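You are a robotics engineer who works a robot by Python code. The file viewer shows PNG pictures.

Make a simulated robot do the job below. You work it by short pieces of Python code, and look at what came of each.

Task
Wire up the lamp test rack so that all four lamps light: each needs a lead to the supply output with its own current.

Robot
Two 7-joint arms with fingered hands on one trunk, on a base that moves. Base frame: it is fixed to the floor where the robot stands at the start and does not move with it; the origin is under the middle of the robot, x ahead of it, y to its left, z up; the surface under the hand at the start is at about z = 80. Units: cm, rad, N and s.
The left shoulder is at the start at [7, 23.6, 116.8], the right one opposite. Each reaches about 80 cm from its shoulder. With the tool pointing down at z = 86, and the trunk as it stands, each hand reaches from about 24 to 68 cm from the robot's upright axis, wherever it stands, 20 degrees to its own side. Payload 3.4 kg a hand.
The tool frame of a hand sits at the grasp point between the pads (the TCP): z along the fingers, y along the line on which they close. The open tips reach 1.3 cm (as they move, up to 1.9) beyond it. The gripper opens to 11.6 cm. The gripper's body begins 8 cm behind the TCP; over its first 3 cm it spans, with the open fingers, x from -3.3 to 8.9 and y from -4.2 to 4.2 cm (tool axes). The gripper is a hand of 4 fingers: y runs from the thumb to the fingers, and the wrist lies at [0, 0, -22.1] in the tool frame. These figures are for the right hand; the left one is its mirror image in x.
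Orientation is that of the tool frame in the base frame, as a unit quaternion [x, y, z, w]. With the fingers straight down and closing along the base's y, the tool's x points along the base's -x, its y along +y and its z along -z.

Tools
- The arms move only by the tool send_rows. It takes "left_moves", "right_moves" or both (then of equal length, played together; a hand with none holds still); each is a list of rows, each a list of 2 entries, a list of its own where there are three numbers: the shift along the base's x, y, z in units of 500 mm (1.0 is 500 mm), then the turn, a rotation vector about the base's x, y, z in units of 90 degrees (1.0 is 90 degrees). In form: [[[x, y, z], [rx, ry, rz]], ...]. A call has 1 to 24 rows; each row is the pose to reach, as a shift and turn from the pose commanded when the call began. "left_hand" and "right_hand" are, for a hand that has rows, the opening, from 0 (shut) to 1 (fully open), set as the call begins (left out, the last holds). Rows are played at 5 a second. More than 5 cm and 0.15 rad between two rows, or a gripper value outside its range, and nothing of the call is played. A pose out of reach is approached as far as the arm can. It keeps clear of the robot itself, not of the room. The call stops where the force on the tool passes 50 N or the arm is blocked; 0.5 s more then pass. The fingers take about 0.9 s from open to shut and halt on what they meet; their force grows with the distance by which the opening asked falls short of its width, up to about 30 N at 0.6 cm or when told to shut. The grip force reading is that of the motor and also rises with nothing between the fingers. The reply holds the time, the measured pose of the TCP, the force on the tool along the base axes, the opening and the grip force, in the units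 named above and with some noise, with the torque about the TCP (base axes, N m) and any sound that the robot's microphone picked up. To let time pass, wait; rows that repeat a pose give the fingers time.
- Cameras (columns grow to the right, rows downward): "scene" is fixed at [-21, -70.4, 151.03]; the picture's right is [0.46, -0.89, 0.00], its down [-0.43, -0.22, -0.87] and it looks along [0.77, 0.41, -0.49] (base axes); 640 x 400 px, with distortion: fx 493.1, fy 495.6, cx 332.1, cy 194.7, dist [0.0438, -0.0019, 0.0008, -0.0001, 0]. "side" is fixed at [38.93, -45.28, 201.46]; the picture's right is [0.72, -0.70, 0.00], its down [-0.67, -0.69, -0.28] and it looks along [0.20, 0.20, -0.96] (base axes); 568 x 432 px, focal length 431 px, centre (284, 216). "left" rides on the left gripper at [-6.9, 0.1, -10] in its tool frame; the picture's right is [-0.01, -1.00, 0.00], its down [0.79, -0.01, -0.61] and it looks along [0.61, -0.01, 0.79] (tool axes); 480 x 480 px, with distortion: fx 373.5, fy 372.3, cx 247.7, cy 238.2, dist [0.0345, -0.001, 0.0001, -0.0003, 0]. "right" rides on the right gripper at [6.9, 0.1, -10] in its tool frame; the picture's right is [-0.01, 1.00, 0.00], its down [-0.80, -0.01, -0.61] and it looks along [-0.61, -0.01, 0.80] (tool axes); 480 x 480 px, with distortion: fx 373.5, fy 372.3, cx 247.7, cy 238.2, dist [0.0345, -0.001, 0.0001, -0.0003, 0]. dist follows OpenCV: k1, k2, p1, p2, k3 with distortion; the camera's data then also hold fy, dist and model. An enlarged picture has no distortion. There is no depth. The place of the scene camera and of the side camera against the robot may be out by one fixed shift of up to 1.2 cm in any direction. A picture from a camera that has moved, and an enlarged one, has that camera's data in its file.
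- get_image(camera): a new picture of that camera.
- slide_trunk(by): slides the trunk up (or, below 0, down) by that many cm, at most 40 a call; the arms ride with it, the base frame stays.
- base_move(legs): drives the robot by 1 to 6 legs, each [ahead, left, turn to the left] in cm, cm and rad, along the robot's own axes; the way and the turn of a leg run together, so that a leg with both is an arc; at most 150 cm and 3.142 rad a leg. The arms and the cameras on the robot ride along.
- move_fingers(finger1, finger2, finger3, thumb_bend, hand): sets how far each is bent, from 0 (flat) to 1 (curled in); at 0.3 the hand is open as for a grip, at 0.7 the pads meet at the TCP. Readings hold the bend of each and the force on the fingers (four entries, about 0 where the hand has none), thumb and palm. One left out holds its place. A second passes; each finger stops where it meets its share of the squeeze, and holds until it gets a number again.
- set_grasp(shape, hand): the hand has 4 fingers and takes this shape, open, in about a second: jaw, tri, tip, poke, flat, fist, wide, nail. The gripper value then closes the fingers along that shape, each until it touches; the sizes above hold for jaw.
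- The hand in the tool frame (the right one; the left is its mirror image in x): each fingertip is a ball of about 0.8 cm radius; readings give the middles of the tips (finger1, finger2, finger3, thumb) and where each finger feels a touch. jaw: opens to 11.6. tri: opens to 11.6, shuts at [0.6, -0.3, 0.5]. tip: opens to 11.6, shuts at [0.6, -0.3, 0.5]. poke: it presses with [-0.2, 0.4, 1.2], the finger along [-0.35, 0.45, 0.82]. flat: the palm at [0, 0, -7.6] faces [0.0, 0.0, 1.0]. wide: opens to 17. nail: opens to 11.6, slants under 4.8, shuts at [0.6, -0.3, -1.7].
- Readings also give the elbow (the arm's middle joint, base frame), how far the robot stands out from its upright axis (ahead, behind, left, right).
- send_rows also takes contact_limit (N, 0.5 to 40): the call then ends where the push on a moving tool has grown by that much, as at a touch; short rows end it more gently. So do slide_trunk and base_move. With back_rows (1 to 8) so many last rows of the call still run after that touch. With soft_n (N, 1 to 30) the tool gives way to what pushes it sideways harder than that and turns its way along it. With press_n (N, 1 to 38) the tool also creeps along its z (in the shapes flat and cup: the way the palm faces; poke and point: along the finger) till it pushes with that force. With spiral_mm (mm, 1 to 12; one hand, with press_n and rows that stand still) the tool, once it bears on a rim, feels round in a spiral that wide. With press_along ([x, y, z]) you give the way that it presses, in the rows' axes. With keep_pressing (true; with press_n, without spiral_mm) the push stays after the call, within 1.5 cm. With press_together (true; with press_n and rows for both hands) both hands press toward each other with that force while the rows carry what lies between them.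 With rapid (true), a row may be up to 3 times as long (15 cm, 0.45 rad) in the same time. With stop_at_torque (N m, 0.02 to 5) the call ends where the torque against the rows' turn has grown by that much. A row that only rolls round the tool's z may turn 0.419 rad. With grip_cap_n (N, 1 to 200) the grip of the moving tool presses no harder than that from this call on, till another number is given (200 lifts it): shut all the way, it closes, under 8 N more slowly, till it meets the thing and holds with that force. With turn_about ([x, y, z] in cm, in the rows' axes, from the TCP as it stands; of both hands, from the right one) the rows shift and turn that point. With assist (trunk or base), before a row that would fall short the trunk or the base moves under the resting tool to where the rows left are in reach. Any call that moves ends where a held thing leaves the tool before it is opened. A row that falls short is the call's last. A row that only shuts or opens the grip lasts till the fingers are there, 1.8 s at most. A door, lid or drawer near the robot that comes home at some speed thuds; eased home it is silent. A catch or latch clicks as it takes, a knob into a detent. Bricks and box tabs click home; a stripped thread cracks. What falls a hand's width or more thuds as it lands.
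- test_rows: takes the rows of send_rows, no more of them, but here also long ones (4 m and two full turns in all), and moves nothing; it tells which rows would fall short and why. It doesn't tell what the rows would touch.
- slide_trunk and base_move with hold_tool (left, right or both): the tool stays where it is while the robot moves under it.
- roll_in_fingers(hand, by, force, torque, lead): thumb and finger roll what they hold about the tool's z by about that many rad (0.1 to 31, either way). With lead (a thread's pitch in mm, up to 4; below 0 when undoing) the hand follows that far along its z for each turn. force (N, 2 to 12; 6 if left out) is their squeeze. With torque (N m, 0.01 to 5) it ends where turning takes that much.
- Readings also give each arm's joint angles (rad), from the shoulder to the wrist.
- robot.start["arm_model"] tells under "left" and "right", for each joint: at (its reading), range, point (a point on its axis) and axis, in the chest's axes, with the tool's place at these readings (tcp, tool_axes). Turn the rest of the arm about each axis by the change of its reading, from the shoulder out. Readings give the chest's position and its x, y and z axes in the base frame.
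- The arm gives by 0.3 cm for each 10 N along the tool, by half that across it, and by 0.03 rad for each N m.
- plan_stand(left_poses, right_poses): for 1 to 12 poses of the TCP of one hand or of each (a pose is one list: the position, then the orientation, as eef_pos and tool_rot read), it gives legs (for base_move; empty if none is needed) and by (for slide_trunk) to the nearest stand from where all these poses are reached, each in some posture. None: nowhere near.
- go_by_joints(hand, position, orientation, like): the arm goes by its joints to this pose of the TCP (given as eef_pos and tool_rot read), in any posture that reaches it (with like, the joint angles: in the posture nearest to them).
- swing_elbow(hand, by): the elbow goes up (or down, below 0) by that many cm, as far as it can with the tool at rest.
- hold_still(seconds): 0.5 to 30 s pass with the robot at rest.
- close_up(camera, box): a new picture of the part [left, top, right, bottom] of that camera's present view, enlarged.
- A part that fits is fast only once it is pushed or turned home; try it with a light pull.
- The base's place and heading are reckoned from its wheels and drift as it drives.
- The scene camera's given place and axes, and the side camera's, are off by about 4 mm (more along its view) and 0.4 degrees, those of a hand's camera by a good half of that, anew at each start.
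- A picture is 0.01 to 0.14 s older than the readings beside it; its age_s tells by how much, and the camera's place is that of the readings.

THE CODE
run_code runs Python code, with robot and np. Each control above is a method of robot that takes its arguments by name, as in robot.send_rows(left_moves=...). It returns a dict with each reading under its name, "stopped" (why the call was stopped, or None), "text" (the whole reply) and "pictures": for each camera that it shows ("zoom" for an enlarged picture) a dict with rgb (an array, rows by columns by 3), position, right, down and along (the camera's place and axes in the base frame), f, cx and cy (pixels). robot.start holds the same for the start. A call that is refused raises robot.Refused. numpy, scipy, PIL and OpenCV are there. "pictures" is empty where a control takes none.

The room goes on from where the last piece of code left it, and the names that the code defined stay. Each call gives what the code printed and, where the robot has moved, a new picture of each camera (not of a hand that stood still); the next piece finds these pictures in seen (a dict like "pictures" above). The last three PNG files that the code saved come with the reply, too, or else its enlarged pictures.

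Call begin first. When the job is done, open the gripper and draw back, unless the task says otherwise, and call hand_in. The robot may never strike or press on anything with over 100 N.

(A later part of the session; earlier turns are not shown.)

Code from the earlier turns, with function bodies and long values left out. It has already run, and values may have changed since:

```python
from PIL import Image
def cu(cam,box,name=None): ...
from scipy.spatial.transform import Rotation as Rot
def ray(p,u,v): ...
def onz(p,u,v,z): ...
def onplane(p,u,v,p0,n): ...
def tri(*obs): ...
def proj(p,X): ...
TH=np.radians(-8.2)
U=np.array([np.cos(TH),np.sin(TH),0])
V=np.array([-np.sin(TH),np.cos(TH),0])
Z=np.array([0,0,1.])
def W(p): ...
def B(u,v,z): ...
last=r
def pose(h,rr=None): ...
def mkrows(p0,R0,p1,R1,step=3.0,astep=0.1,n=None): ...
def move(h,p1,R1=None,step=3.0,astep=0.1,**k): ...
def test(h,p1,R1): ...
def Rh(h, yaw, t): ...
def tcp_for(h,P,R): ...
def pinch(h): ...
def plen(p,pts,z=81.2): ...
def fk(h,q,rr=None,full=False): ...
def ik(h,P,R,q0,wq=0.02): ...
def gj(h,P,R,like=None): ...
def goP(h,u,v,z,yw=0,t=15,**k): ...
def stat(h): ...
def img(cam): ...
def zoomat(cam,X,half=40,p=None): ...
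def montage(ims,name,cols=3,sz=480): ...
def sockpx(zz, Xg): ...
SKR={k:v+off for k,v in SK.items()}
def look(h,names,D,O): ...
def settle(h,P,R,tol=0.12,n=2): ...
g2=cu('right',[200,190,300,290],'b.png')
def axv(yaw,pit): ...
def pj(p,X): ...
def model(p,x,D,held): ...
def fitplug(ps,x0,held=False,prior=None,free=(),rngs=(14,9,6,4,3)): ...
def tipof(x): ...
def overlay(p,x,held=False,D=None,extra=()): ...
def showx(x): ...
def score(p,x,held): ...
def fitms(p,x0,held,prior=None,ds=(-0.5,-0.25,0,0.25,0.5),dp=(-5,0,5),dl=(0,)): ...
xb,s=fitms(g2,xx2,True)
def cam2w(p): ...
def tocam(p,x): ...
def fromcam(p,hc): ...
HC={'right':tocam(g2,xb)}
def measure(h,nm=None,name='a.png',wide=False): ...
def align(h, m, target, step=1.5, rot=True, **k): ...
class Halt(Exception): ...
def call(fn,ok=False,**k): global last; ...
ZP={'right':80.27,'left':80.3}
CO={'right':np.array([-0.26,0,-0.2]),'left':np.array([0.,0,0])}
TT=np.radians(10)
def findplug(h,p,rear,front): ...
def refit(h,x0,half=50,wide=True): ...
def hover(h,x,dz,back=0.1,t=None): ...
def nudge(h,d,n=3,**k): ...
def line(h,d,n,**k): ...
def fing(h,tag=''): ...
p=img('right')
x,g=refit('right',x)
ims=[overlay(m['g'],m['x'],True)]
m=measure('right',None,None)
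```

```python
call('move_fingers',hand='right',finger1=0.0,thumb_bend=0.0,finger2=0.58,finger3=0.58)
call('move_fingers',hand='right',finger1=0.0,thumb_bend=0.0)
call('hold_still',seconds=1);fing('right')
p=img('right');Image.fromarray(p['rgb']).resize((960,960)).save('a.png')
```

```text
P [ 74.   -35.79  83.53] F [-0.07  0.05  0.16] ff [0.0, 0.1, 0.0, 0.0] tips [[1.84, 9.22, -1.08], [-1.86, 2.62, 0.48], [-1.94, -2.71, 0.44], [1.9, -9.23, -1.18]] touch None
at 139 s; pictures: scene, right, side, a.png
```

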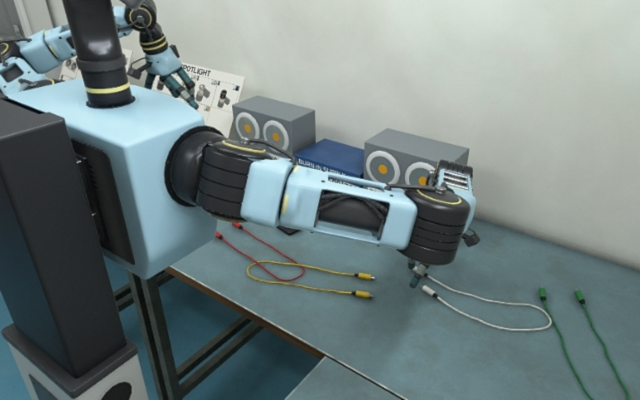

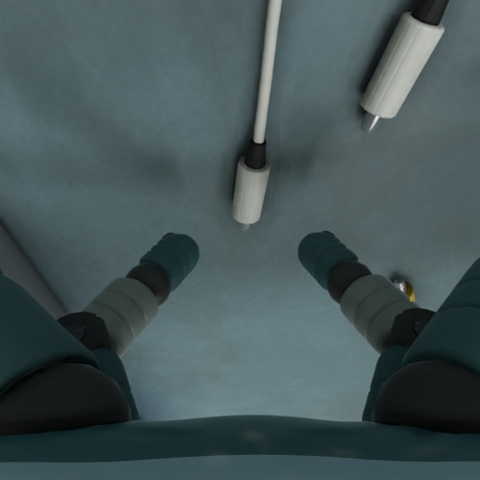

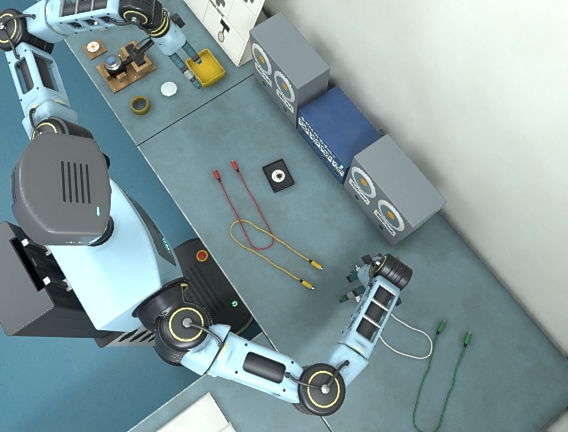

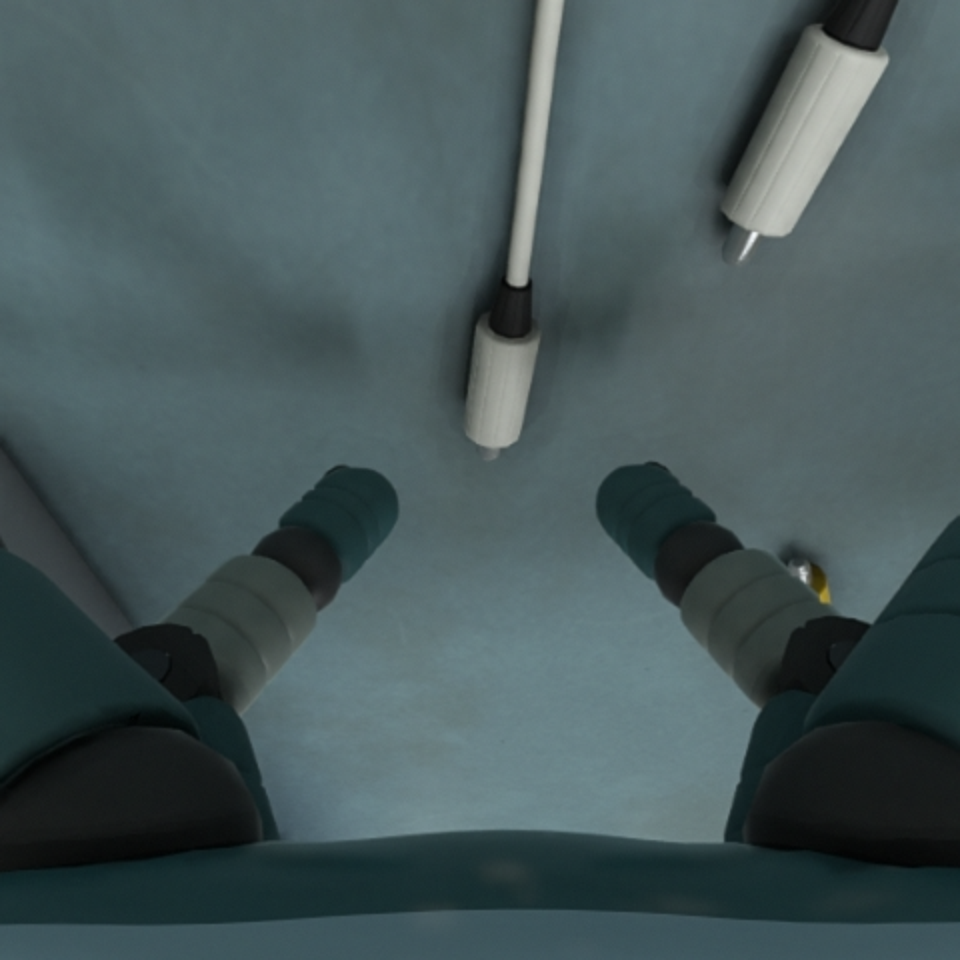

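```python
def touchdown(h,b=0.63):
    call('move_fingers',hand=h,finger2=b,finger3=b)
    line(h,[0,0,-1.6],10,contact_limit=2.0)
    for i in range(5):
        rr=nudge(h,[0,0,-0.05 if i else 0],4,ok=True)
        if rr.get(h+'_mean force',[0,0,0])[2]>0.8: break
    fing(h,'down')
p=img('right');x=findplug('right',p,(255,163),(247,215))
x,g=refit('right',x)
hover('right',x,1.0)
touchdown('right')
for b in [0.655,0.67,0.68]:
    call('move_fingers',hand='right',finger2=b,finger3=b);fing('right',str(b))
line('right',[0,0,0.7],3);fing('right','up')
ims=[]
for i in range(6):
    ims.append(cu('right',[200,190,300,290])['rgb'])
    call('hold_still',seconds=3,ok=True);fing('right',str(last['time_s']))
montage(ims,'a.png')
```

```text
on table C [ 73.9  -36.42  80.28] yaw 80.8 pitch 0.0 score 3.83
STOPPED send_rows stopped in row 9 (right hand): the force on the tool changed by as much as was asked; the commanded pose now lies on the row's line, as far along as the tool got
down P [ 73.74 -36.25  80.97] F [0.34 0.37 1.22] ff [0.0, 0.8, 0.0, 0.0] tips [[1.9, 9.29, -1.1], [-1.88, 1.88, 0.44], [-1.91, -1.8, 0.42], [1.9, -9.23, -1.18]] touch [None, [-1.46, 2.09, 1.4], None, None]
0.655 P [ 73.73 -36.24  81.  ] F [-0.01 -0.28  1.22] ff [0.1, 1.2, 0.4, 0.0] tips [[1.9, 9.29, -1.1], [-1.85, 1.41, 0.51], [-1.89, -1.68, 0.49], [1.9, -9.23, -1.18]] touch [None, [-1.44, 1.68, 1.46], [-1.45, -1.79, 1.41], None]
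0.67 P [ 73.74 -36.24  80.93] F [-0.7   0.02  2.17] ff [0.0, 1.8, 1.6, 0.0] tips [[1.9, 9.29, -1.1], [-1.92, 1.28, 0.42], [-1.81, -1.31, 0.28], [1.9, -9.23, -1.18]] touch [None, [-1.87, 0.66, 0.56], [-1.83, -0.53, 0.52], None]
0.68 P [ 73.73 -36.23  80.98] F [-0.48 -0.46  3.02] ff [0.1, 2.6, 1.6, 0.0] tips [[1.9, 9.29, -1.1], [-1.88, 1.24, 0.4], [-1.91, -1.36, 0.41], [1.9, -9.23, -1.18]] touch [None, [-1.66, 0.81, 0.89], [-1.74, -0.78, 0.68], None]
up P [ 73.84 -36.24  81.59] F [0.55 0.38 0.2 ] ff [0.1, 3.9, 4.2, 0.1] tips [[1.9, 9.29, -1.1], [-1.9, 1.37, 0.68], [-1.92, -1.12, 0.72], [1.9, -9.23, -1.18]] touch [None, [-1.77, 0.72, 0.83], [-1.78, -0.57, 0.82], None]
154.9 P [ 73.86 -36.24  81.59] F [ 0.09  0.07 -0.08] ff [0.0, 4.0, 4.2, 0.0] tips [[1.9, 9.29, -1.1], [-1.9, 1.37, 0.68], [-1.92, -1.12, 0.72], [1.9, -9.23, -1.18]] touch [None, [-1.85, 0.68, 0.78], [-1.76, -0.49, 0.75], None]
157.9 P [ 73.86 -36.24  81.59] F [-0.02 -0.07 -0.01] ff [0.1, 4.1, 4.3, 0.0] tips [[1.9, 9.29, -1.1], [-1.9, 1.37, 0.68], [-1.92, -1.12, 0.72], [1.9, -9.23, -1.18]] touch [None, [-1.76, 0.75, 0.77], [-1.82, -0.55, 0.82], None]
160.9 P [ 73.86 -36.24  81.59] F [ 0.05 -0.07 -0.17] ff [0.0, 4.0, 4.3, 0.0] tips [[1.9, 9.29, -1.1], [-1.9, 1.37, 0.68], [-1.92, -1.12, 0.72], [1.9, -9.23, -1.18]] touch [None, [-1.79, 0.68, 0.76], [-1.86, -0.46, 0.88], None]
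163.9 P [ 73.86 -36.24  81.59] F [ 0.    0.05 -0.14] ff [0.0, 4.0, 4.2, 0.0] tips [[1.9, 9.29, -1.1], [-1.9, 1.37, 0.68], [-1.92, -1.12, 0.72], [1.9, -9.23, -1.18]] touch [None, [-1.73, 0.65, 0.85], [-1.8, -0.56, 0.7], None]
166.9 P [ 73.86 -36.24  81.59] F [-0.01 -0.17 -0.05] ff [0.0, 3.8, 4.2, 0.1] tips [[1.9, 9.29, -1.1], [-1.9, 1.37, 0.68], [-1.92, -1.12, 0.72], [1.9, -9.23, -1.18]] touch [None, [-1.81, 0.68, 0.8], [-1.76, -0.44, 0.87], None]
169.9 P [ 73.86 -36.24  81.59] F [ 0.08  0.06 -0.17] ff [0.1, 3.9, 4.2, 0.0] tips [[1.9, 9.29, -1.1], [-1.9, 1.37, 0.68], [-1.92, -1.12, 0.72], [1.9, -9.23, -1.18]] touch [None, [-1.77, 0.67, 0.81], [-1.82, -0.52, 0.78], None]
at 170 s; pictures: scene, right, side, a.png
```

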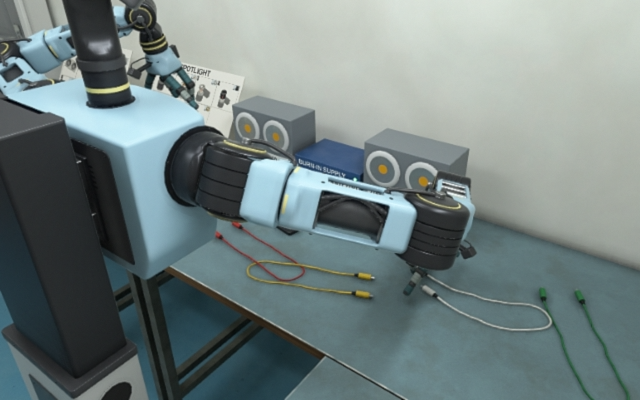

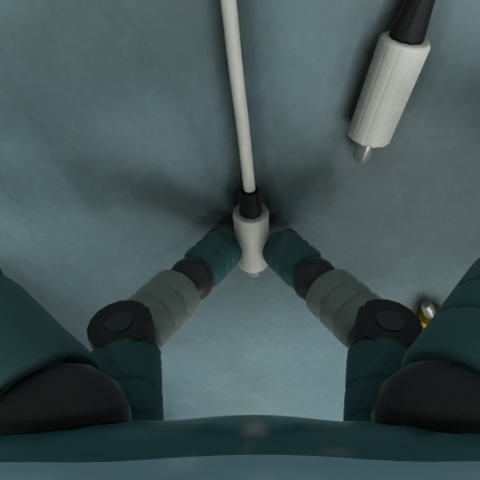

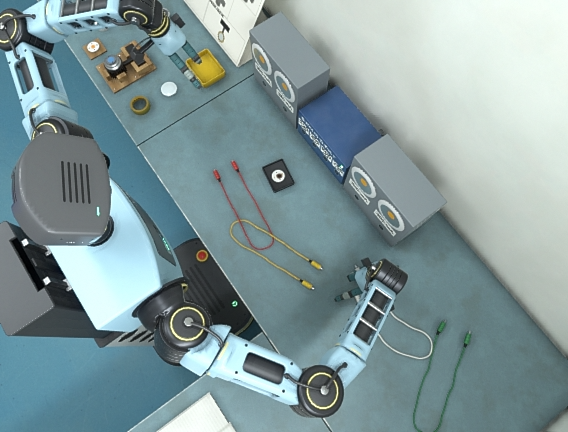

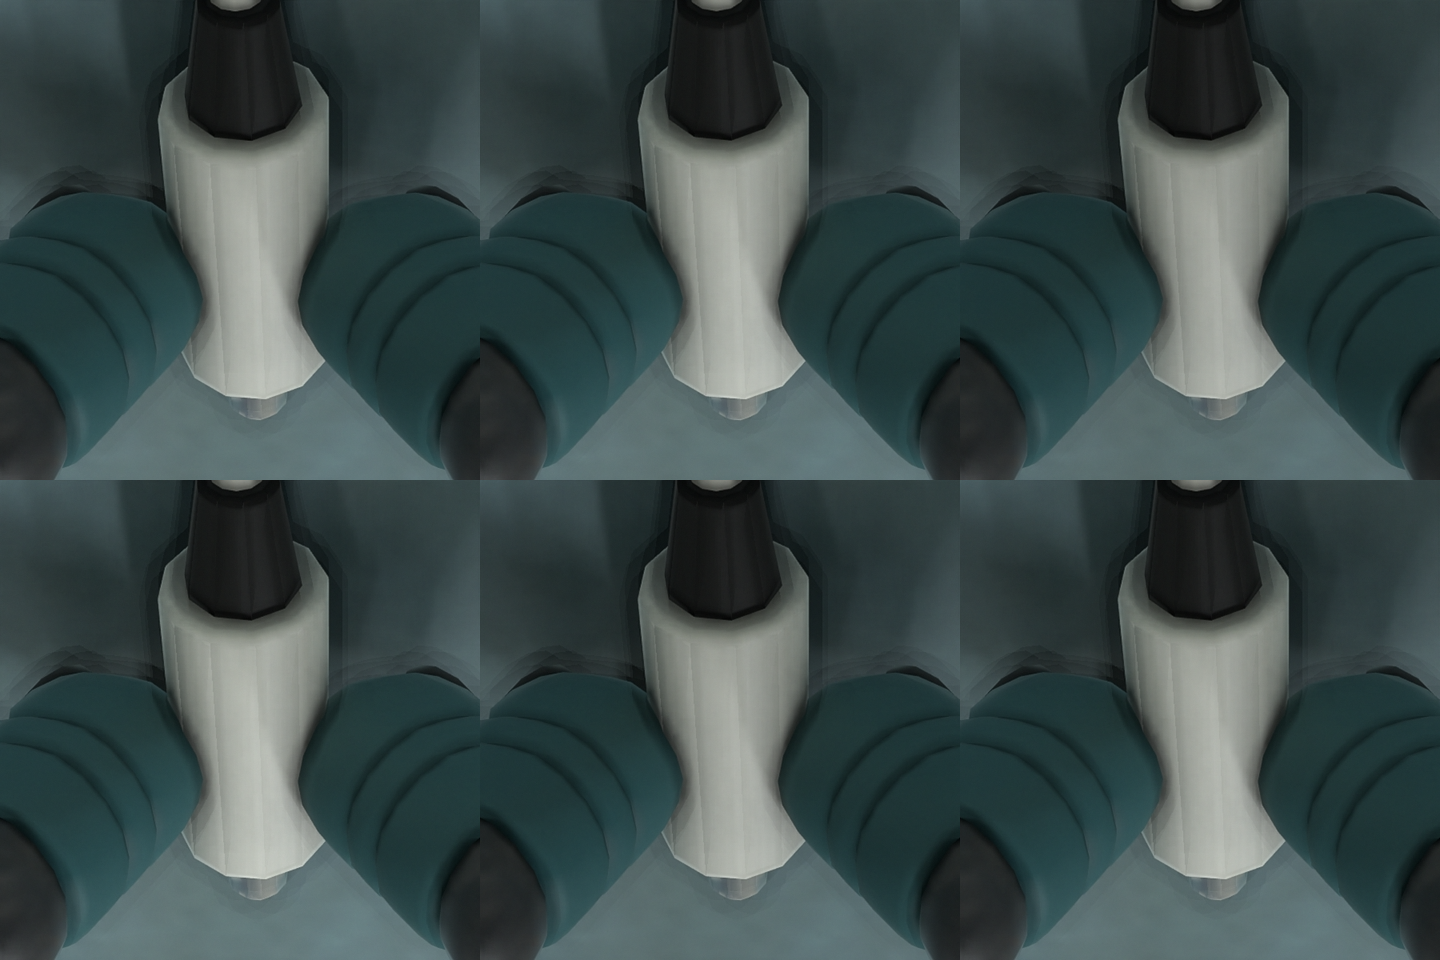

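```python
HC0={'right':tocam(g2,xb)}
def grab_init(h):
    p=img(h);g=cu(h,[195,185,305,295])
    t_,R=pose(h);tips=np.array(last[h+'_fingertips'][1:3]).mean(0)
    a=R.apply([-np.cos(TT)*(1 if h=='right' else -1),0,np.sin(TT)])
    C=t_+R.apply(tips-CO[h])-Z*0.3+0.0*a
    x,s=fitms(g,np.r_[C,np.arctan2(a[1],a[0]),0],True,ds=(-0.5,-0.25,0,0.25),dp=(-4,4),dl=(0,))
    HC[h]=tocam(g,x);print('init',showx(x),round(s,2),HC[h]);return overlay(g,x,True)
ims=[grab_init('right')]
try:
    for (u,v,z,yw) in [(74.2,-35.8,83,78),(74.8,-35,83,60),(75.6,-34,83,42),(76.6,-33,83.5,24),(78,-31.5,84,8)]:
        goP('right',u,v,z,yw=yw,t=10,step=0.5,astep=0.04);fing('right')
        m=measure('right',None,None);ims.append(overlay(m['g'],m['x'],True))
except Halt: pass
montage(ims,'a.png')
```

```text
init C [ 73.7  -36.41  80.7 ] yaw 82.8 pitch 0.6 3.67 (array([ 0.16, -0.11, 14.08]), array([0.04, 0.69, 0.72]))
 P [ 74.14 -35.69  82.98] F [ 1.98 -0.42 -0.3 ] ff [0.0, 3.9, 4.2, 0.1] tips [[1.9, 9.29, -1.1], [-1.9, 1.37, 0.68], [-1.92, -1.12, 0.72], [1.9, -9.23, -1.18]] touch [None, [-1.81, 0.68, 0.82], [-1.75, -0.49, 0.77], None]
C [ 73.99 -35.99  82.14] yaw 80.2 pitch 1.5 tip [ 74.38 -33.69  82.2 ] score 3.02 incam [ 0.16 -0.11 14.09] [0.04 0.69 0.72]
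 P [ 74.68 -34.93  83.07] F [-0.59 -0.09 -0.1 ] ff [0.0, 3.9, 4.1, 0.1] tips [[1.9, 9.29, -1.1], [-1.9, 1.37, 0.68], [-1.92, -1.12, 0.72], [1.9, -9.23, -1.18]] touch [None, [-1.92, 0.7, 0.81], [-1.79, -0.56, 0.92], None]
C [ 74.49 -35.08  82.04] yaw 62.0 pitch 2.1 tip [ 75.59 -33.02  82.12] score 2.97 incam [ 0.15 -0.12 14.16] [0.05 0.7  0.71]
 P [ 75.7  -34.13  82.94] F [-0.64 -0.5   0.5 ] ff [0.1, 4.0, 4.0, 0.0] tips [[1.9, 9.29, -1.1], [-1.9, 1.37, 0.68], [-1.92, -1.12, 0.72], [1.9, -9.23, -1.18]] touch [None, [-1.8, 0.75, 0.84], [-1.72, -0.51, 0.8], None]
C [ 75.44 -34.05  82.07] yaw 45.1 pitch 2.6 tip [ 77.09 -32.39  82.18] score 3.15 incam [ 0.15 -0.13 14.17] [0.06 0.71 0.7 ]
 P [ 76.53 -32.85  83.61] F [ 0.31  0.65 -0.3 ] ff [0.0, 3.9, 4.1, 0.0] tips [[1.9, 9.29, -1.1], [-1.9, 1.37, 0.68], [-1.92, -1.12, 0.72], [1.9, -9.23, -1.18]] touch [None, [-1.87, 0.68, 0.83], [-1.78, -0.54, 0.79], None]
C [ 76.28 -32.82  82.64] yaw 26.9 pitch 3.0 tip [ 78.36 -31.76  82.76] score 3.23 incam [ 0.16 -0.14 14.12] [0.06 0.71 0.7 ]
 P [ 78.05 -31.69  83.78] F [-1.23  0.13  0.1 ] ff [0.0, 3.6, 3.9, 0.0] tips [[1.9, 9.29, -1.1], [-1.9, 1.37, 0.68], [-1.92, -1.12, 0.72], [1.9, -9.23, -1.18]] touch [None, [-1.88, 0.78, 0.79], [-1.82, -0.55, 0.75], None]
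C [ 77.75 -31.41  82.76] yaw 11.1 pitch 3.5 tip [ 80.04 -30.96  82.9 ] score 3.15 incam [ 0.16 -0.15 14.16] [0.06 0.72 0.69]
at 181 s; pictures: scene, right, side, a.png
```

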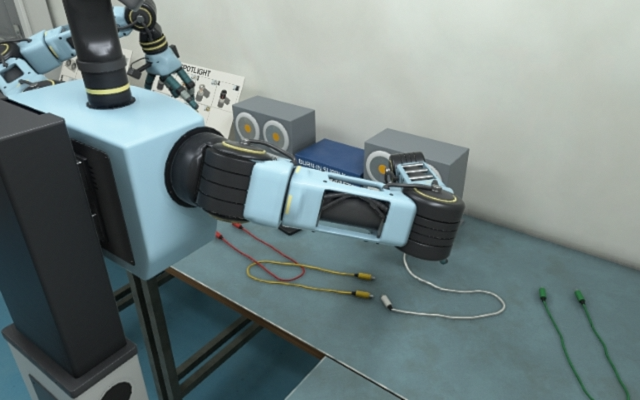

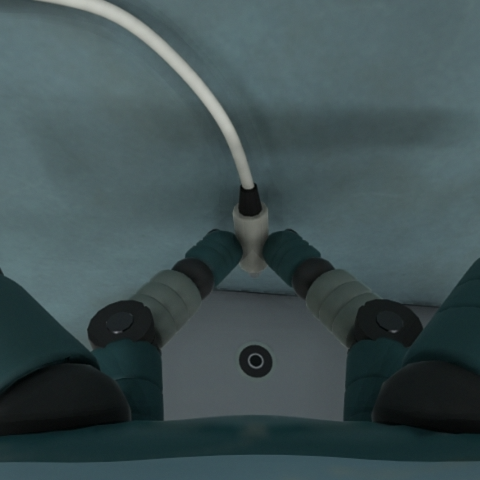

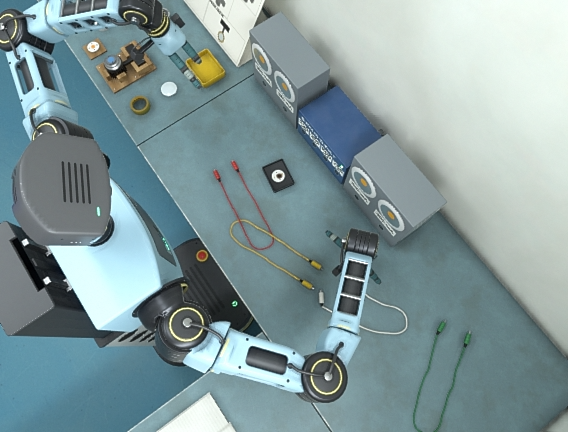

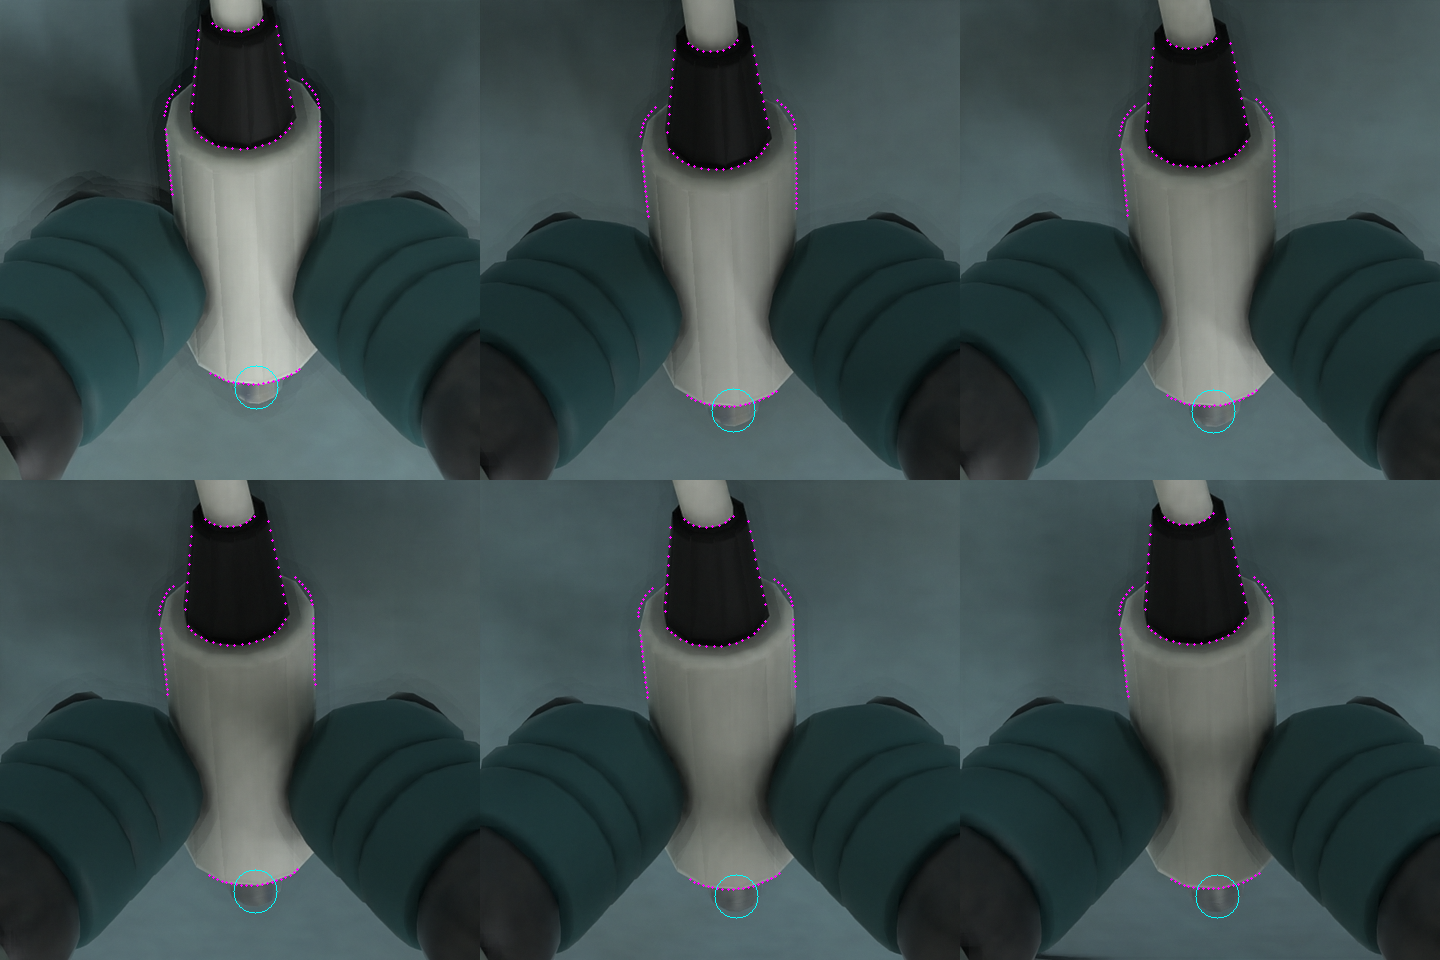

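```python
def tilt(h): return np.degrees(np.arcsin(pose(h)[1].apply([0,0,1])@U))
def align(h,m,target,step=0.5,rot=True,tmin=9,**k):
    p,R=pose(h)
    dR=Rot.identity()
    if rot:
        dR=Rot.from_rotvec(Z*(TH-m['x'][3]))
        t=np.degrees(np.arcsin((dR*R).apply([0,0,1])@U))
        dp=np.clip(np.degrees(m['x'][4]),-10,max(0,t-tmin))
        dR=Rot.from_rotvec(V*np.radians(dp))*dR
    return move(h,target+dR.apply(p-m['tip']),dR*R,step=step,astep=0.04,**k)
S=SKR['R300']
align('right',m,S-U*2.5);m=measure('right','R300',None)
align('right',m,m['S']-U*1.0);m=measure('right','R300');print(tilt('right'));fing('right')
```

```text
C [ 81.41 -30.34  83.98] yaw 0.1 pitch 4.1 tip [ 83.74 -30.34  84.15] score 3.79 incam [ 0.16 -0.16 14.19] [0.06 0.73 0.68]
socket seen [ 86.18 -30.22  83.94] dia 1.72
socket - tip [ 2.44  0.11 -0.21]
C [ 82.79 -30.21  83.66] yaw -0.4 pitch 3.8 tip [ 85.13 -30.22  83.82] score 4.02 incam [ 0.17 -0.17 14.18] [0.06 0.74 0.67]
socket seen [ 86.18 -30.22  83.8 ] dia 1.76
socket - tip [ 1.05  0.   -0.01]
8.98508792160567
 P [ 83.08 -30.4   84.86] F [ 0.06 -0.4   0.8 ] ff [0.1, 3.8, 3.8, 0.0] tips [[1.9, 9.29, -1.1], [-1.9, 1.37, 0.68], [-1.9, -0.97, 0.66], [1.9, -9.23, -1.18]] touch [None, [-1.82, 0.64, 0.72], [-1.76, -0.52, 0.79], None]
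at 186 s; pictures: scene, right, side, a.png
```

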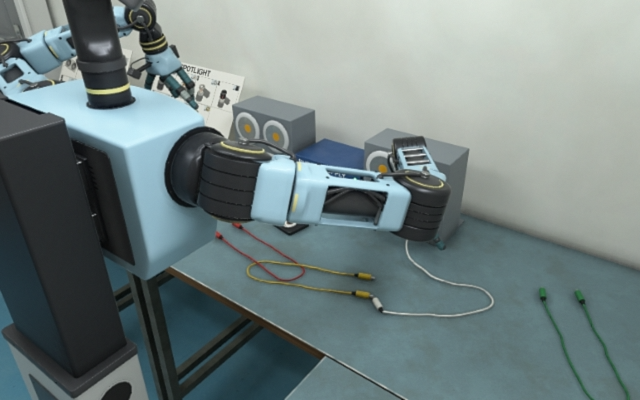

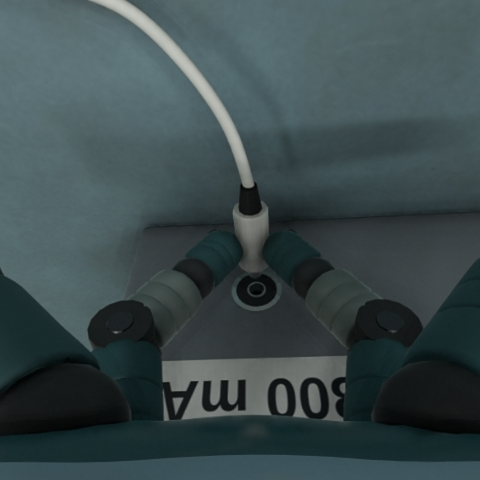

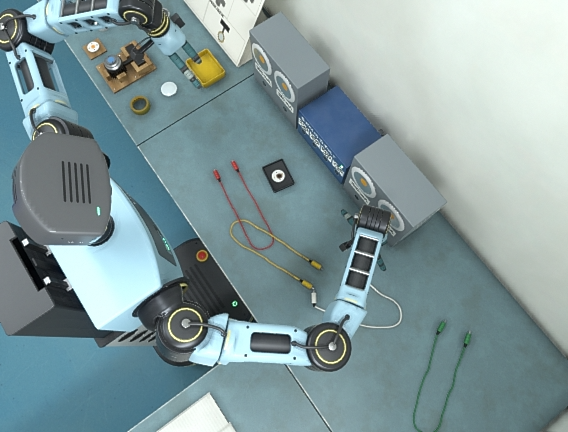

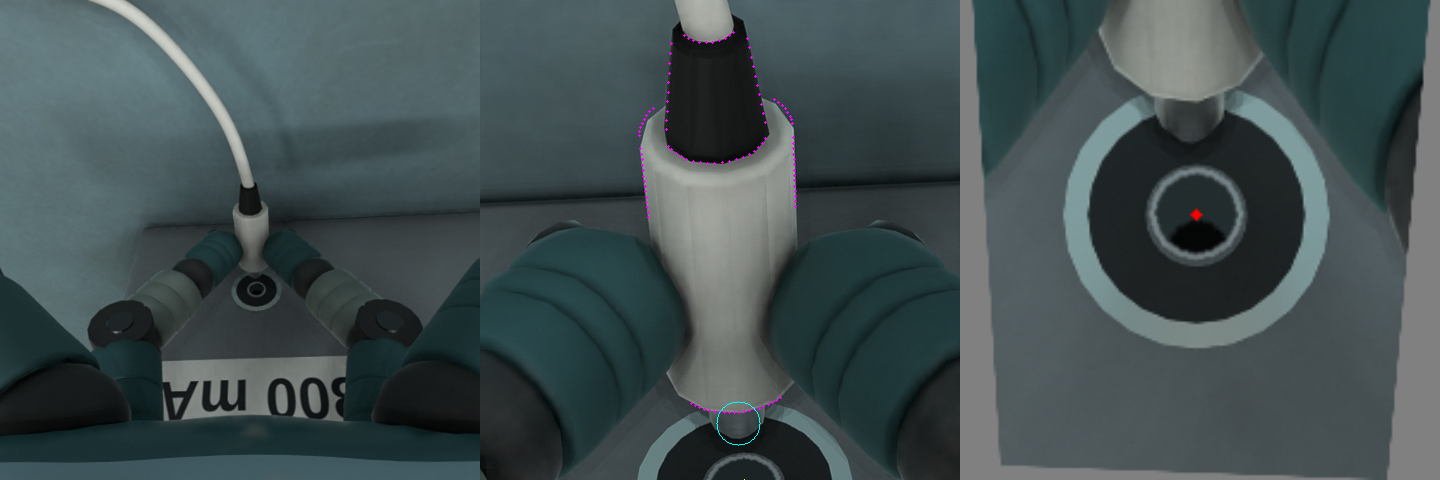

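```python
def insteps(h,steps,fmax=2.5,ims=None):
    ims=[] if ims is None else ims
    for d in steps:
        rows=[[list(U*d*k/50),[0,0,0]] for k in (0.33,0.66,1,1,1,1)]
        rr=call('send_rows',ok=True,**{h+'_moves':rows});F=W(rr.get(h+'_mean force',rr[h+'_ft_force']))
        g=cu(h,[185,185,315,315]);x,s=fitms(g,fromcam(g,HC[h]),True,ds=(0,),dp=(-3,0,3));HC[h]=tocam(g,x)
        print('P',W(pinch(h)),'F',F,'ff',rr[h+'_finger forces'][1:3],'| tip',W(tipof(x)),f'yaw {np.degrees(x[3]-TH):.1f} pitch {np.degrees(x[4]):.1f}',HC[h][0],{k:v for k,v in rr.items() if 'sound' in k or 'hear' in k})
        ims.append(overlay(g,x,True))
        if -F[0]>fmax or rr.get('stopped'): break
    return ims
ims=insteps('right',[0.5,0.3,0.3,0.25,0.25,0.2],2.0);montage(ims,'a.png')
```

```text
P [ 83.42 -30.43  84.65] F [0.02 0.13 0.12] ff [3.7, 3.8] | tip [ 85.81 -30.11  83.84] yaw -0.3 pitch 4.4 [ 0.17 -0.17 14.24] {}
P [ 83.78 -30.39  84.84] F [-0.33 -0.01 -0.14] ff [3.7, 3.7] | tip [ 86.09 -30.17  83.94] yaw -0.3 pitch 5.9 [ 0.17 -0.17 14.29] {}
STOPPED send_rows stopped in row 4 (right hand): the held thing left the tool; the commanded pose is now the measured one
P [ 83.95 -30.38  84.8 ] F [ 1.05  0.45 -0.9 ] ff [0.0, 0.1] | tip [ 87.76 -30.27  83.02] yaw 1.3 pitch 28.4 [ 0.2  -0.19 16.92] {}
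at 190 s; pictures: scene, right, side, a.png
```

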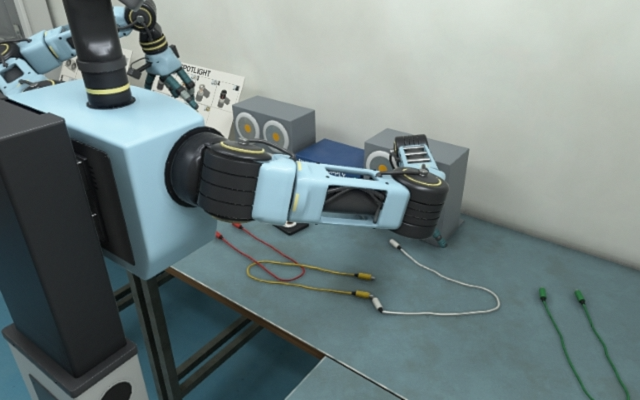

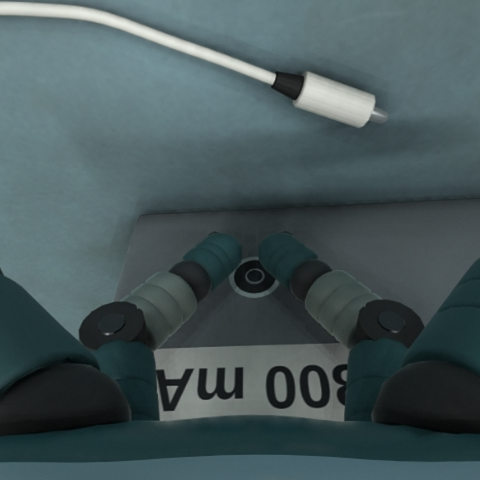

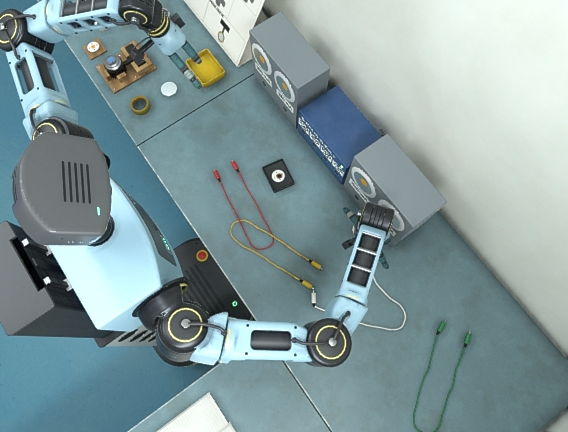

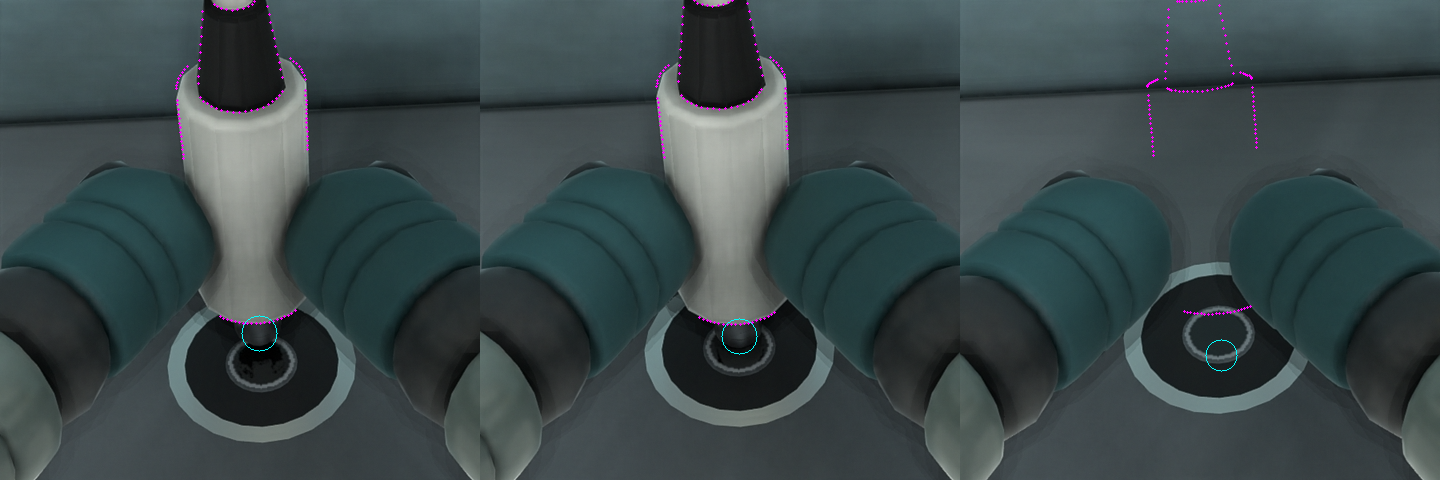

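```python
call('move_fingers',hand='right',finger2=0.58,finger3=0.58)
goP('right',78,-30,86,yw=0,t=10)
goP('right',75,-30,87,yw=60,t=10);call('hold_still',seconds=0.5);stat('right')
p=img('right');Image.fromarray(p['rgb']).resize((960,960)).save('a.png')
```

```text
right P [ 74.89 -30.1   86.93] q [1.175, 1.087, -1.365, 1.7, -1.695, 1.297, 1.112] F [0.1, 0.2, -0.2] elbow [ 45.57 -49.33 113.07] chest z 118.55
at 196 s; pictures: scene, right, side, a.png
```

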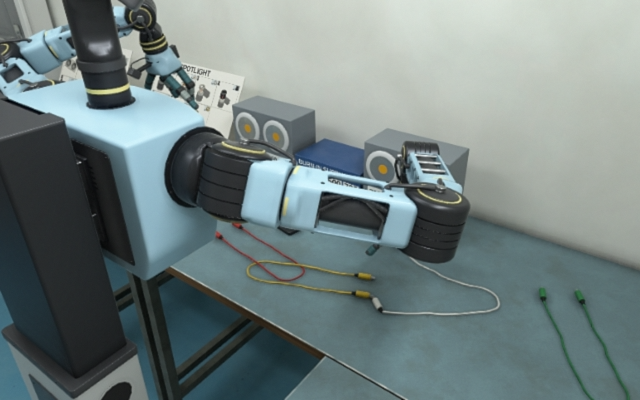

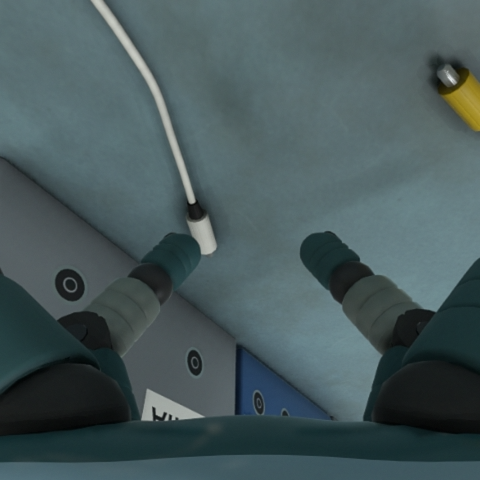

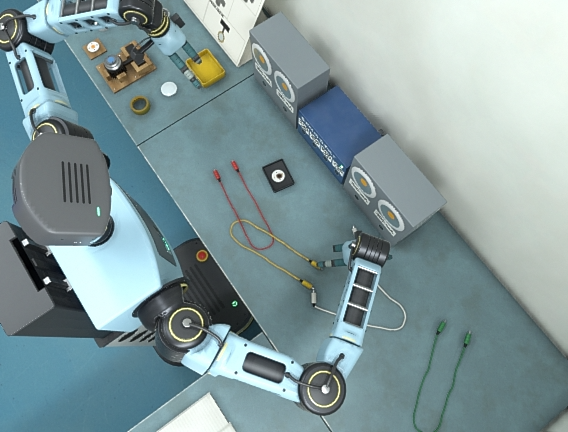

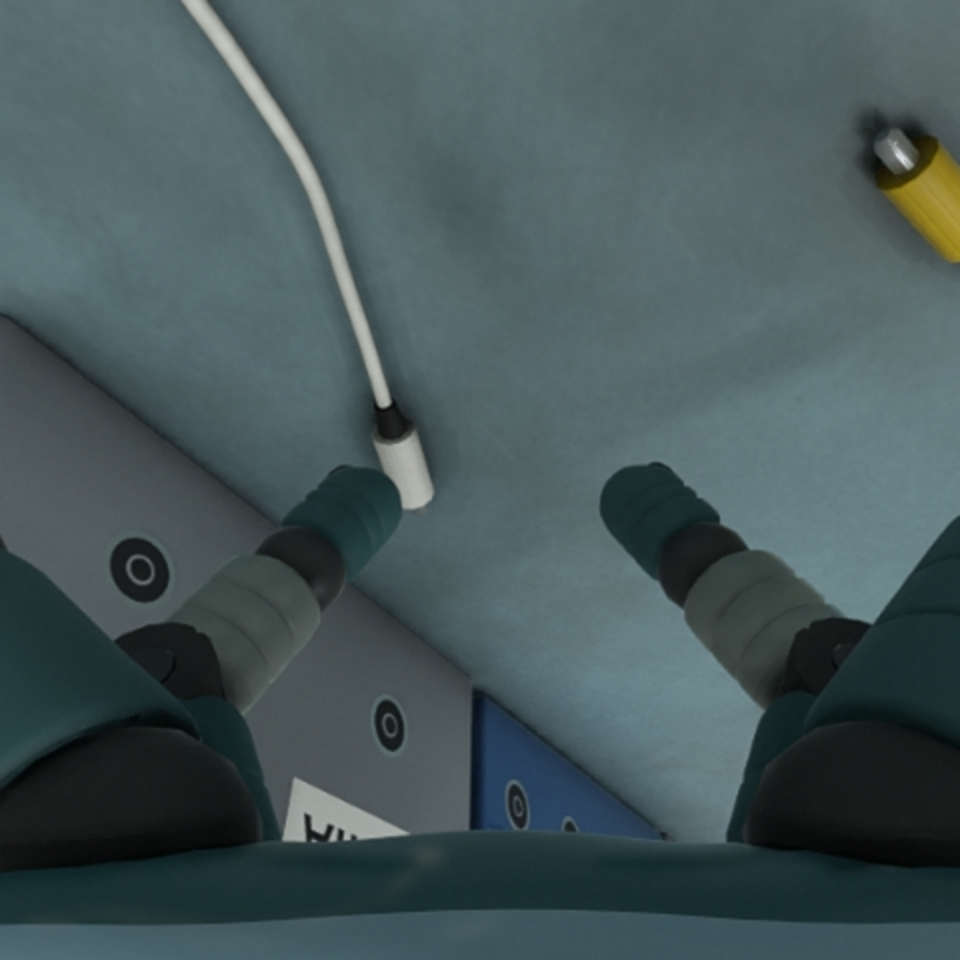

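```python
x=findplug('right',p,(198,215),(208,247));x,g=refit('right',x);ims=[overlay(g,x)]
xx=x.copy();xx[3]=x[3]-np.radians(24)
def rear_u(h,G,yaw,t=TT):
    R=Rh(h,yaw,t);T=tcp_for(h,G,R);s=1 if h=='right' else -1
    return [W(T+R.apply([1.9*s,y,-1.1])) for y in (10.1,-10.1)]
print(rear_u('right',x[:3],xx[3]))
hover('right',xx,1.5,back=0.0)
touchdown('right',0.6)
for b in [0.64,0.665,0.675]:
    call('move_fingers',hand='right',finger2=b,finger3=b)
fing('right');ims.append(img('right')['rgb'])
line('right',[0,0,0.4],2)
goP('right',74.5,-28.5,81.5,yw=np.degrees(x[3]-TH)-5,t=10,step=0.5,astep=0.04);fing('right')
line('right',[0,0,-0.3],2)
call('move_fingers',hand='right',finger2=0.58,finger3=0.58)
line('right',[0,0,2],2);call('hold_still',seconds=0.5)
p=img('right');ims.append(p['rgb']);montage(ims,'a.png')
```

```text
on table C [ 80.05 -26.67  80.17] yaw 67.4 pitch 0.8 score 3.4
[array([ 70.2 , -22.08,  81.08]), array([ 84.06, -36.77,  81.08])]
STOPPED send_rows stopped in row 3 (right hand): the held thing left the tool; the commanded pose is now the measured one
down P [ 80.19 -26.58  80.92] F [-0.22  0.21  1.19] ff [0.0, 1.3, 0.1, 0.1] tips [[1.9, 9.29, -1.1], [-1.92, 2.23, 0.53], [-1.92, -2.19, 0.41], [1.9, -9.23, -1.18]] touch [None, [-1.44, 2.46, 1.31], None, None]
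 P [ 80.04 -26.47  81.14] F [ 0.06 -0.45  3.78] ff [0.1, 6.5, 2.6, 0.0] tips [[1.9, 9.29, -1.1], [-1.87, 1.12, 0.73], [-1.92, -1.3, 0.7], [1.9, -9.23, -1.18]] touch [None, [-1.82, 0.63, 1.05], [-1.7, -0.77, 0.81], None]
STOPPED send_rows stopped in row 2 (right hand): the held thing left the tool; the commanded pose is now the measured one
Traceback (most recent call last):
  File "code30", line 13, in <module>
    line('right',[0,0,0.4],2)
    ~~~~^^^^^^^^^^^^^^^^^^^^^
  File "code22", line 17, in line
    def line(h,d,n,**k): return call('send_rows',**{h+'_moves':[[list(map(float,np.array(d)*i/n/50)),[0,0,0]] for i in range(1,n+1)]},**k)
                                ~~~~^^^^^^^^^^^^^^^^^^^^^^^^^^^^^^^^^^^^^^^^^^^^^^^^^^^^^^^^^^^^^^^^^^^^^^^^^^^^^^^^^^^^^^^^^^^^^^^^^^^^^^
  File "code20", line 9, in call
    if not ok and 'contact_limit' not in k and 'press_n' not in k: raise Halt(rr['stopped'])
                                                                   ^^^^^^^^^^^^^^^^^^^^^^^^^
Halt: stopped in row 2 (right hand): the held thing left the tool; the commanded pose is now the measured one
at 209 s; pictures: scene, right, side, 312_zoom.png
```

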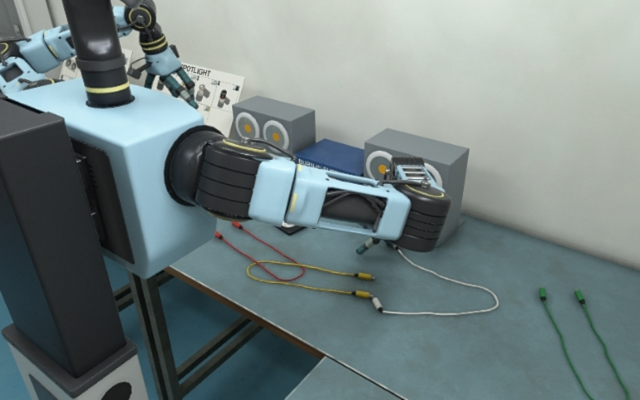

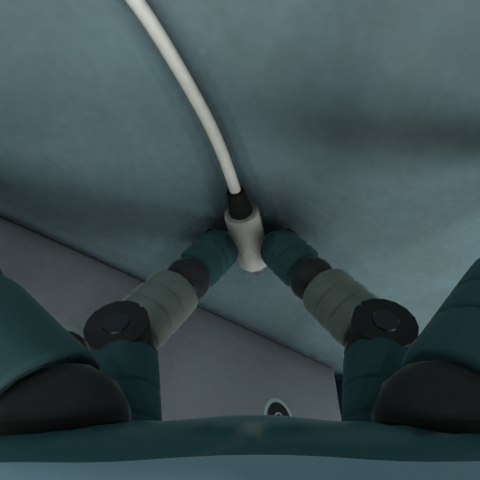

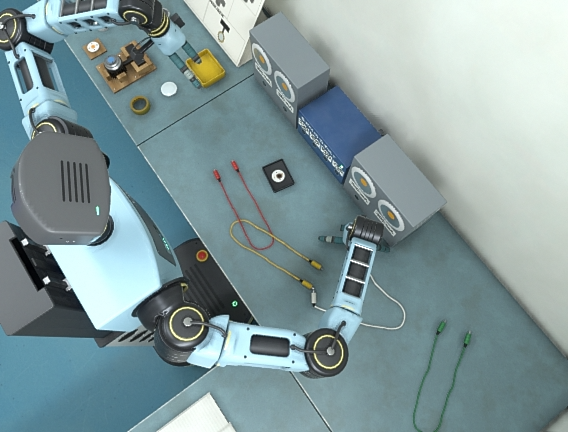

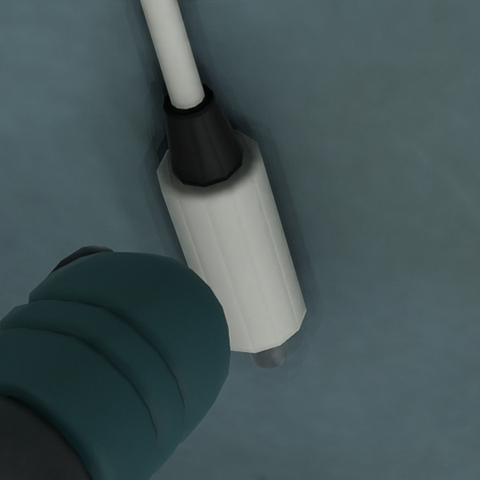

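```python
def held(h): return min(last[h+'_finger forces'][1:3])>0.6
def lift(h,dz,n=3):
    z0=pinch(h)[2]
    for i in range(3):
        rest=z0+dz-pinch(h)[2]
        rr=line(h,[0,0,rest],n,ok=True)
        if not rr.get('stopped'): break
    if not held(h): raise Halt('lost')
lift('right',0.4,2);fing('right')
goP('right',74.5,-28.5,81.6,yw=np.degrees(x[3]-TH)-10,t=10,step=0.5,astep=0.04);fing('right')
line('right',[0,0,-0.3],2,ok=True)
call('move_fingers',hand='right',finger2=0.58,finger3=0.58,ok=True)
line('right',[0,0,2],2,ok=True);call('hold_still',seconds=0.5)
p=img('right')
```

```text
P [ 80.11 -26.63  81.46] F [ 0.11 -0.08  0.8 ] ff [0.0, 2.7, 3.0, 0.0] tips [[1.9, 9.29, -1.1], [-1.85, 1.18, 0.35], [-1.89, -1.06, 0.76], [1.9, -9.23, -1.18]] touch [None, [-1.88, 0.67, 0.77], [-1.71, -0.51, 0.76], None]
 P [ 74.6  -28.72  81.75] F [-0.31  0.06  0.3 ] ff [0.1, 2.7, 2.7, 0.1] tips [[1.9, 9.29, -1.1], [-1.85, 1.18, 0.35], [-1.89, -1.06, 0.76], [1.9, -9.23, -1.18]] touch [None, [-1.94, 0.67, 0.69], [-1.68, -0.48, 0.75], None]
at 216 s; pictures: scene, right, side
```

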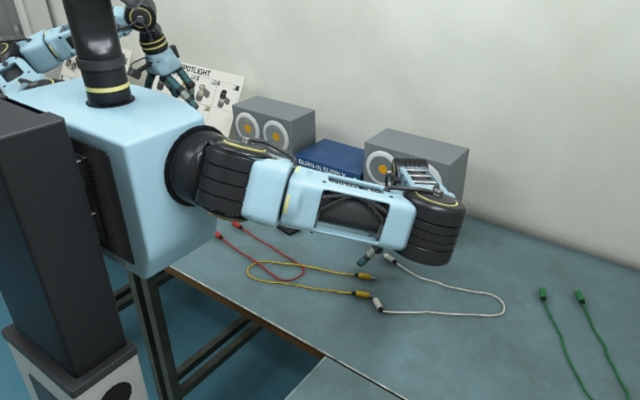

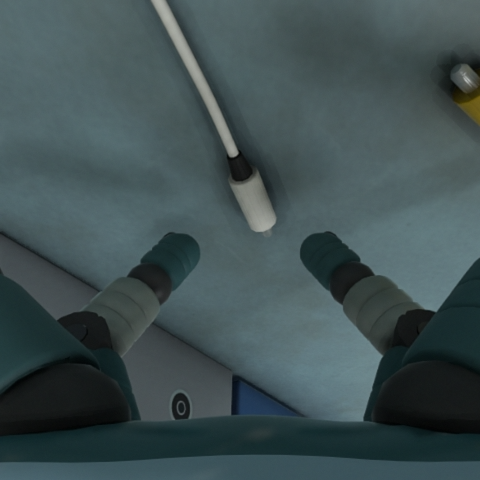

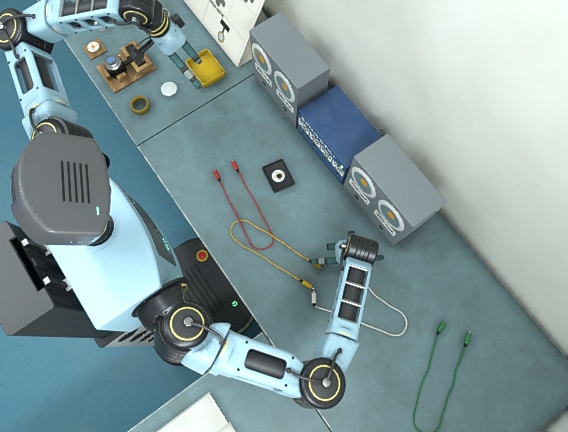

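```python
TT=np.radians(8)
x=findplug('right',p,(244,179),(264,223));x,g=refit('right',x);ims=[overlay(g,x)]
hover('right',x,1.0,back=0.0)
x,g=refit('right',x,wide=False)
hover('right',x,0.8,back=0.0)
touchdown('right')
for b in [0.655,0.67,0.68]:
    call('move_fingers',hand='right',finger2=b,finger3=b,ok=True)
fing('right')
lift('right',1.6,4);fing('right')
ims.append(grab_init('right'))
for b in [0.3,0.55,0.63,0.66]:
    call('move_fingers',hand='right',finger1=b,thumb_bend=b,ok=True);fing('right',str(b))
ims.append(cu('right',[170,110,330,270])['rgb']);montage(ims,'a.png')
```

```text
on table C [ 74.5  -28.51  80.26] yaw 75.7 pitch 1.0 score 3.82
on table C [ 74.54 -28.09  79.82] yaw 77.9 pitch 0.4 score 0.46
STOPPED send_rows stopped in row 9 (right hand): the force on the tool changed by as much as was asked; the commanded pose now lies on the row's line, as far along as the tool got
STOPPED send_rows stopped in row 3 (right hand): the held thing left the tool; the commanded pose is now the measured one
down P [ 74.42 -27.69  81.  ] F [ 0.11 -0.21  1.24] ff [0.1, 0.0, 1.1, 0.1] tips [[1.9, 9.29, -1.1], [-1.92, 1.83, 0.38], [-1.89, -1.91, 0.48], [1.9, -9.23, -1.18]] touch [None, None, [-1.39, -2.06, 1.51], None]
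 P [ 74.32 -27.71  81.04] F [-0.21 -0.04  2.35] ff [0.1, 5.7, 4.9, 0.0] tips [[1.9, 9.29, -1.1], [-1.91, 1.06, 0.51], [-1.93, -1.26, 0.61], [1.9, -9.23, -1.18]] touch [None, [-1.83, 0.47, 0.79], [-1.72, -0.89, 0.9], None]
STOPPED send_rows stopped in row 2 (right hand): the held thing left the tool; the commanded pose is now the measured one
STOPPED send_rows stopped in row 4 (right hand): the held thing left the tool; the commanded pose is now the measured one
Traceback (most recent call last):
  File "code32", line 11, in <module>
    lift('right',1.6,4);fing('right')
    ~~~~^^^^^^^^^^^^^^^
  File "code31", line 9, in lift
    if not held(h): raise Halt('lost')
                    ^^^^^^^^^^^^^^^^^^
Halt: lost
at 233 s; pictures: scene, right, side, 336_zoom.png, 341_zoom.png
```

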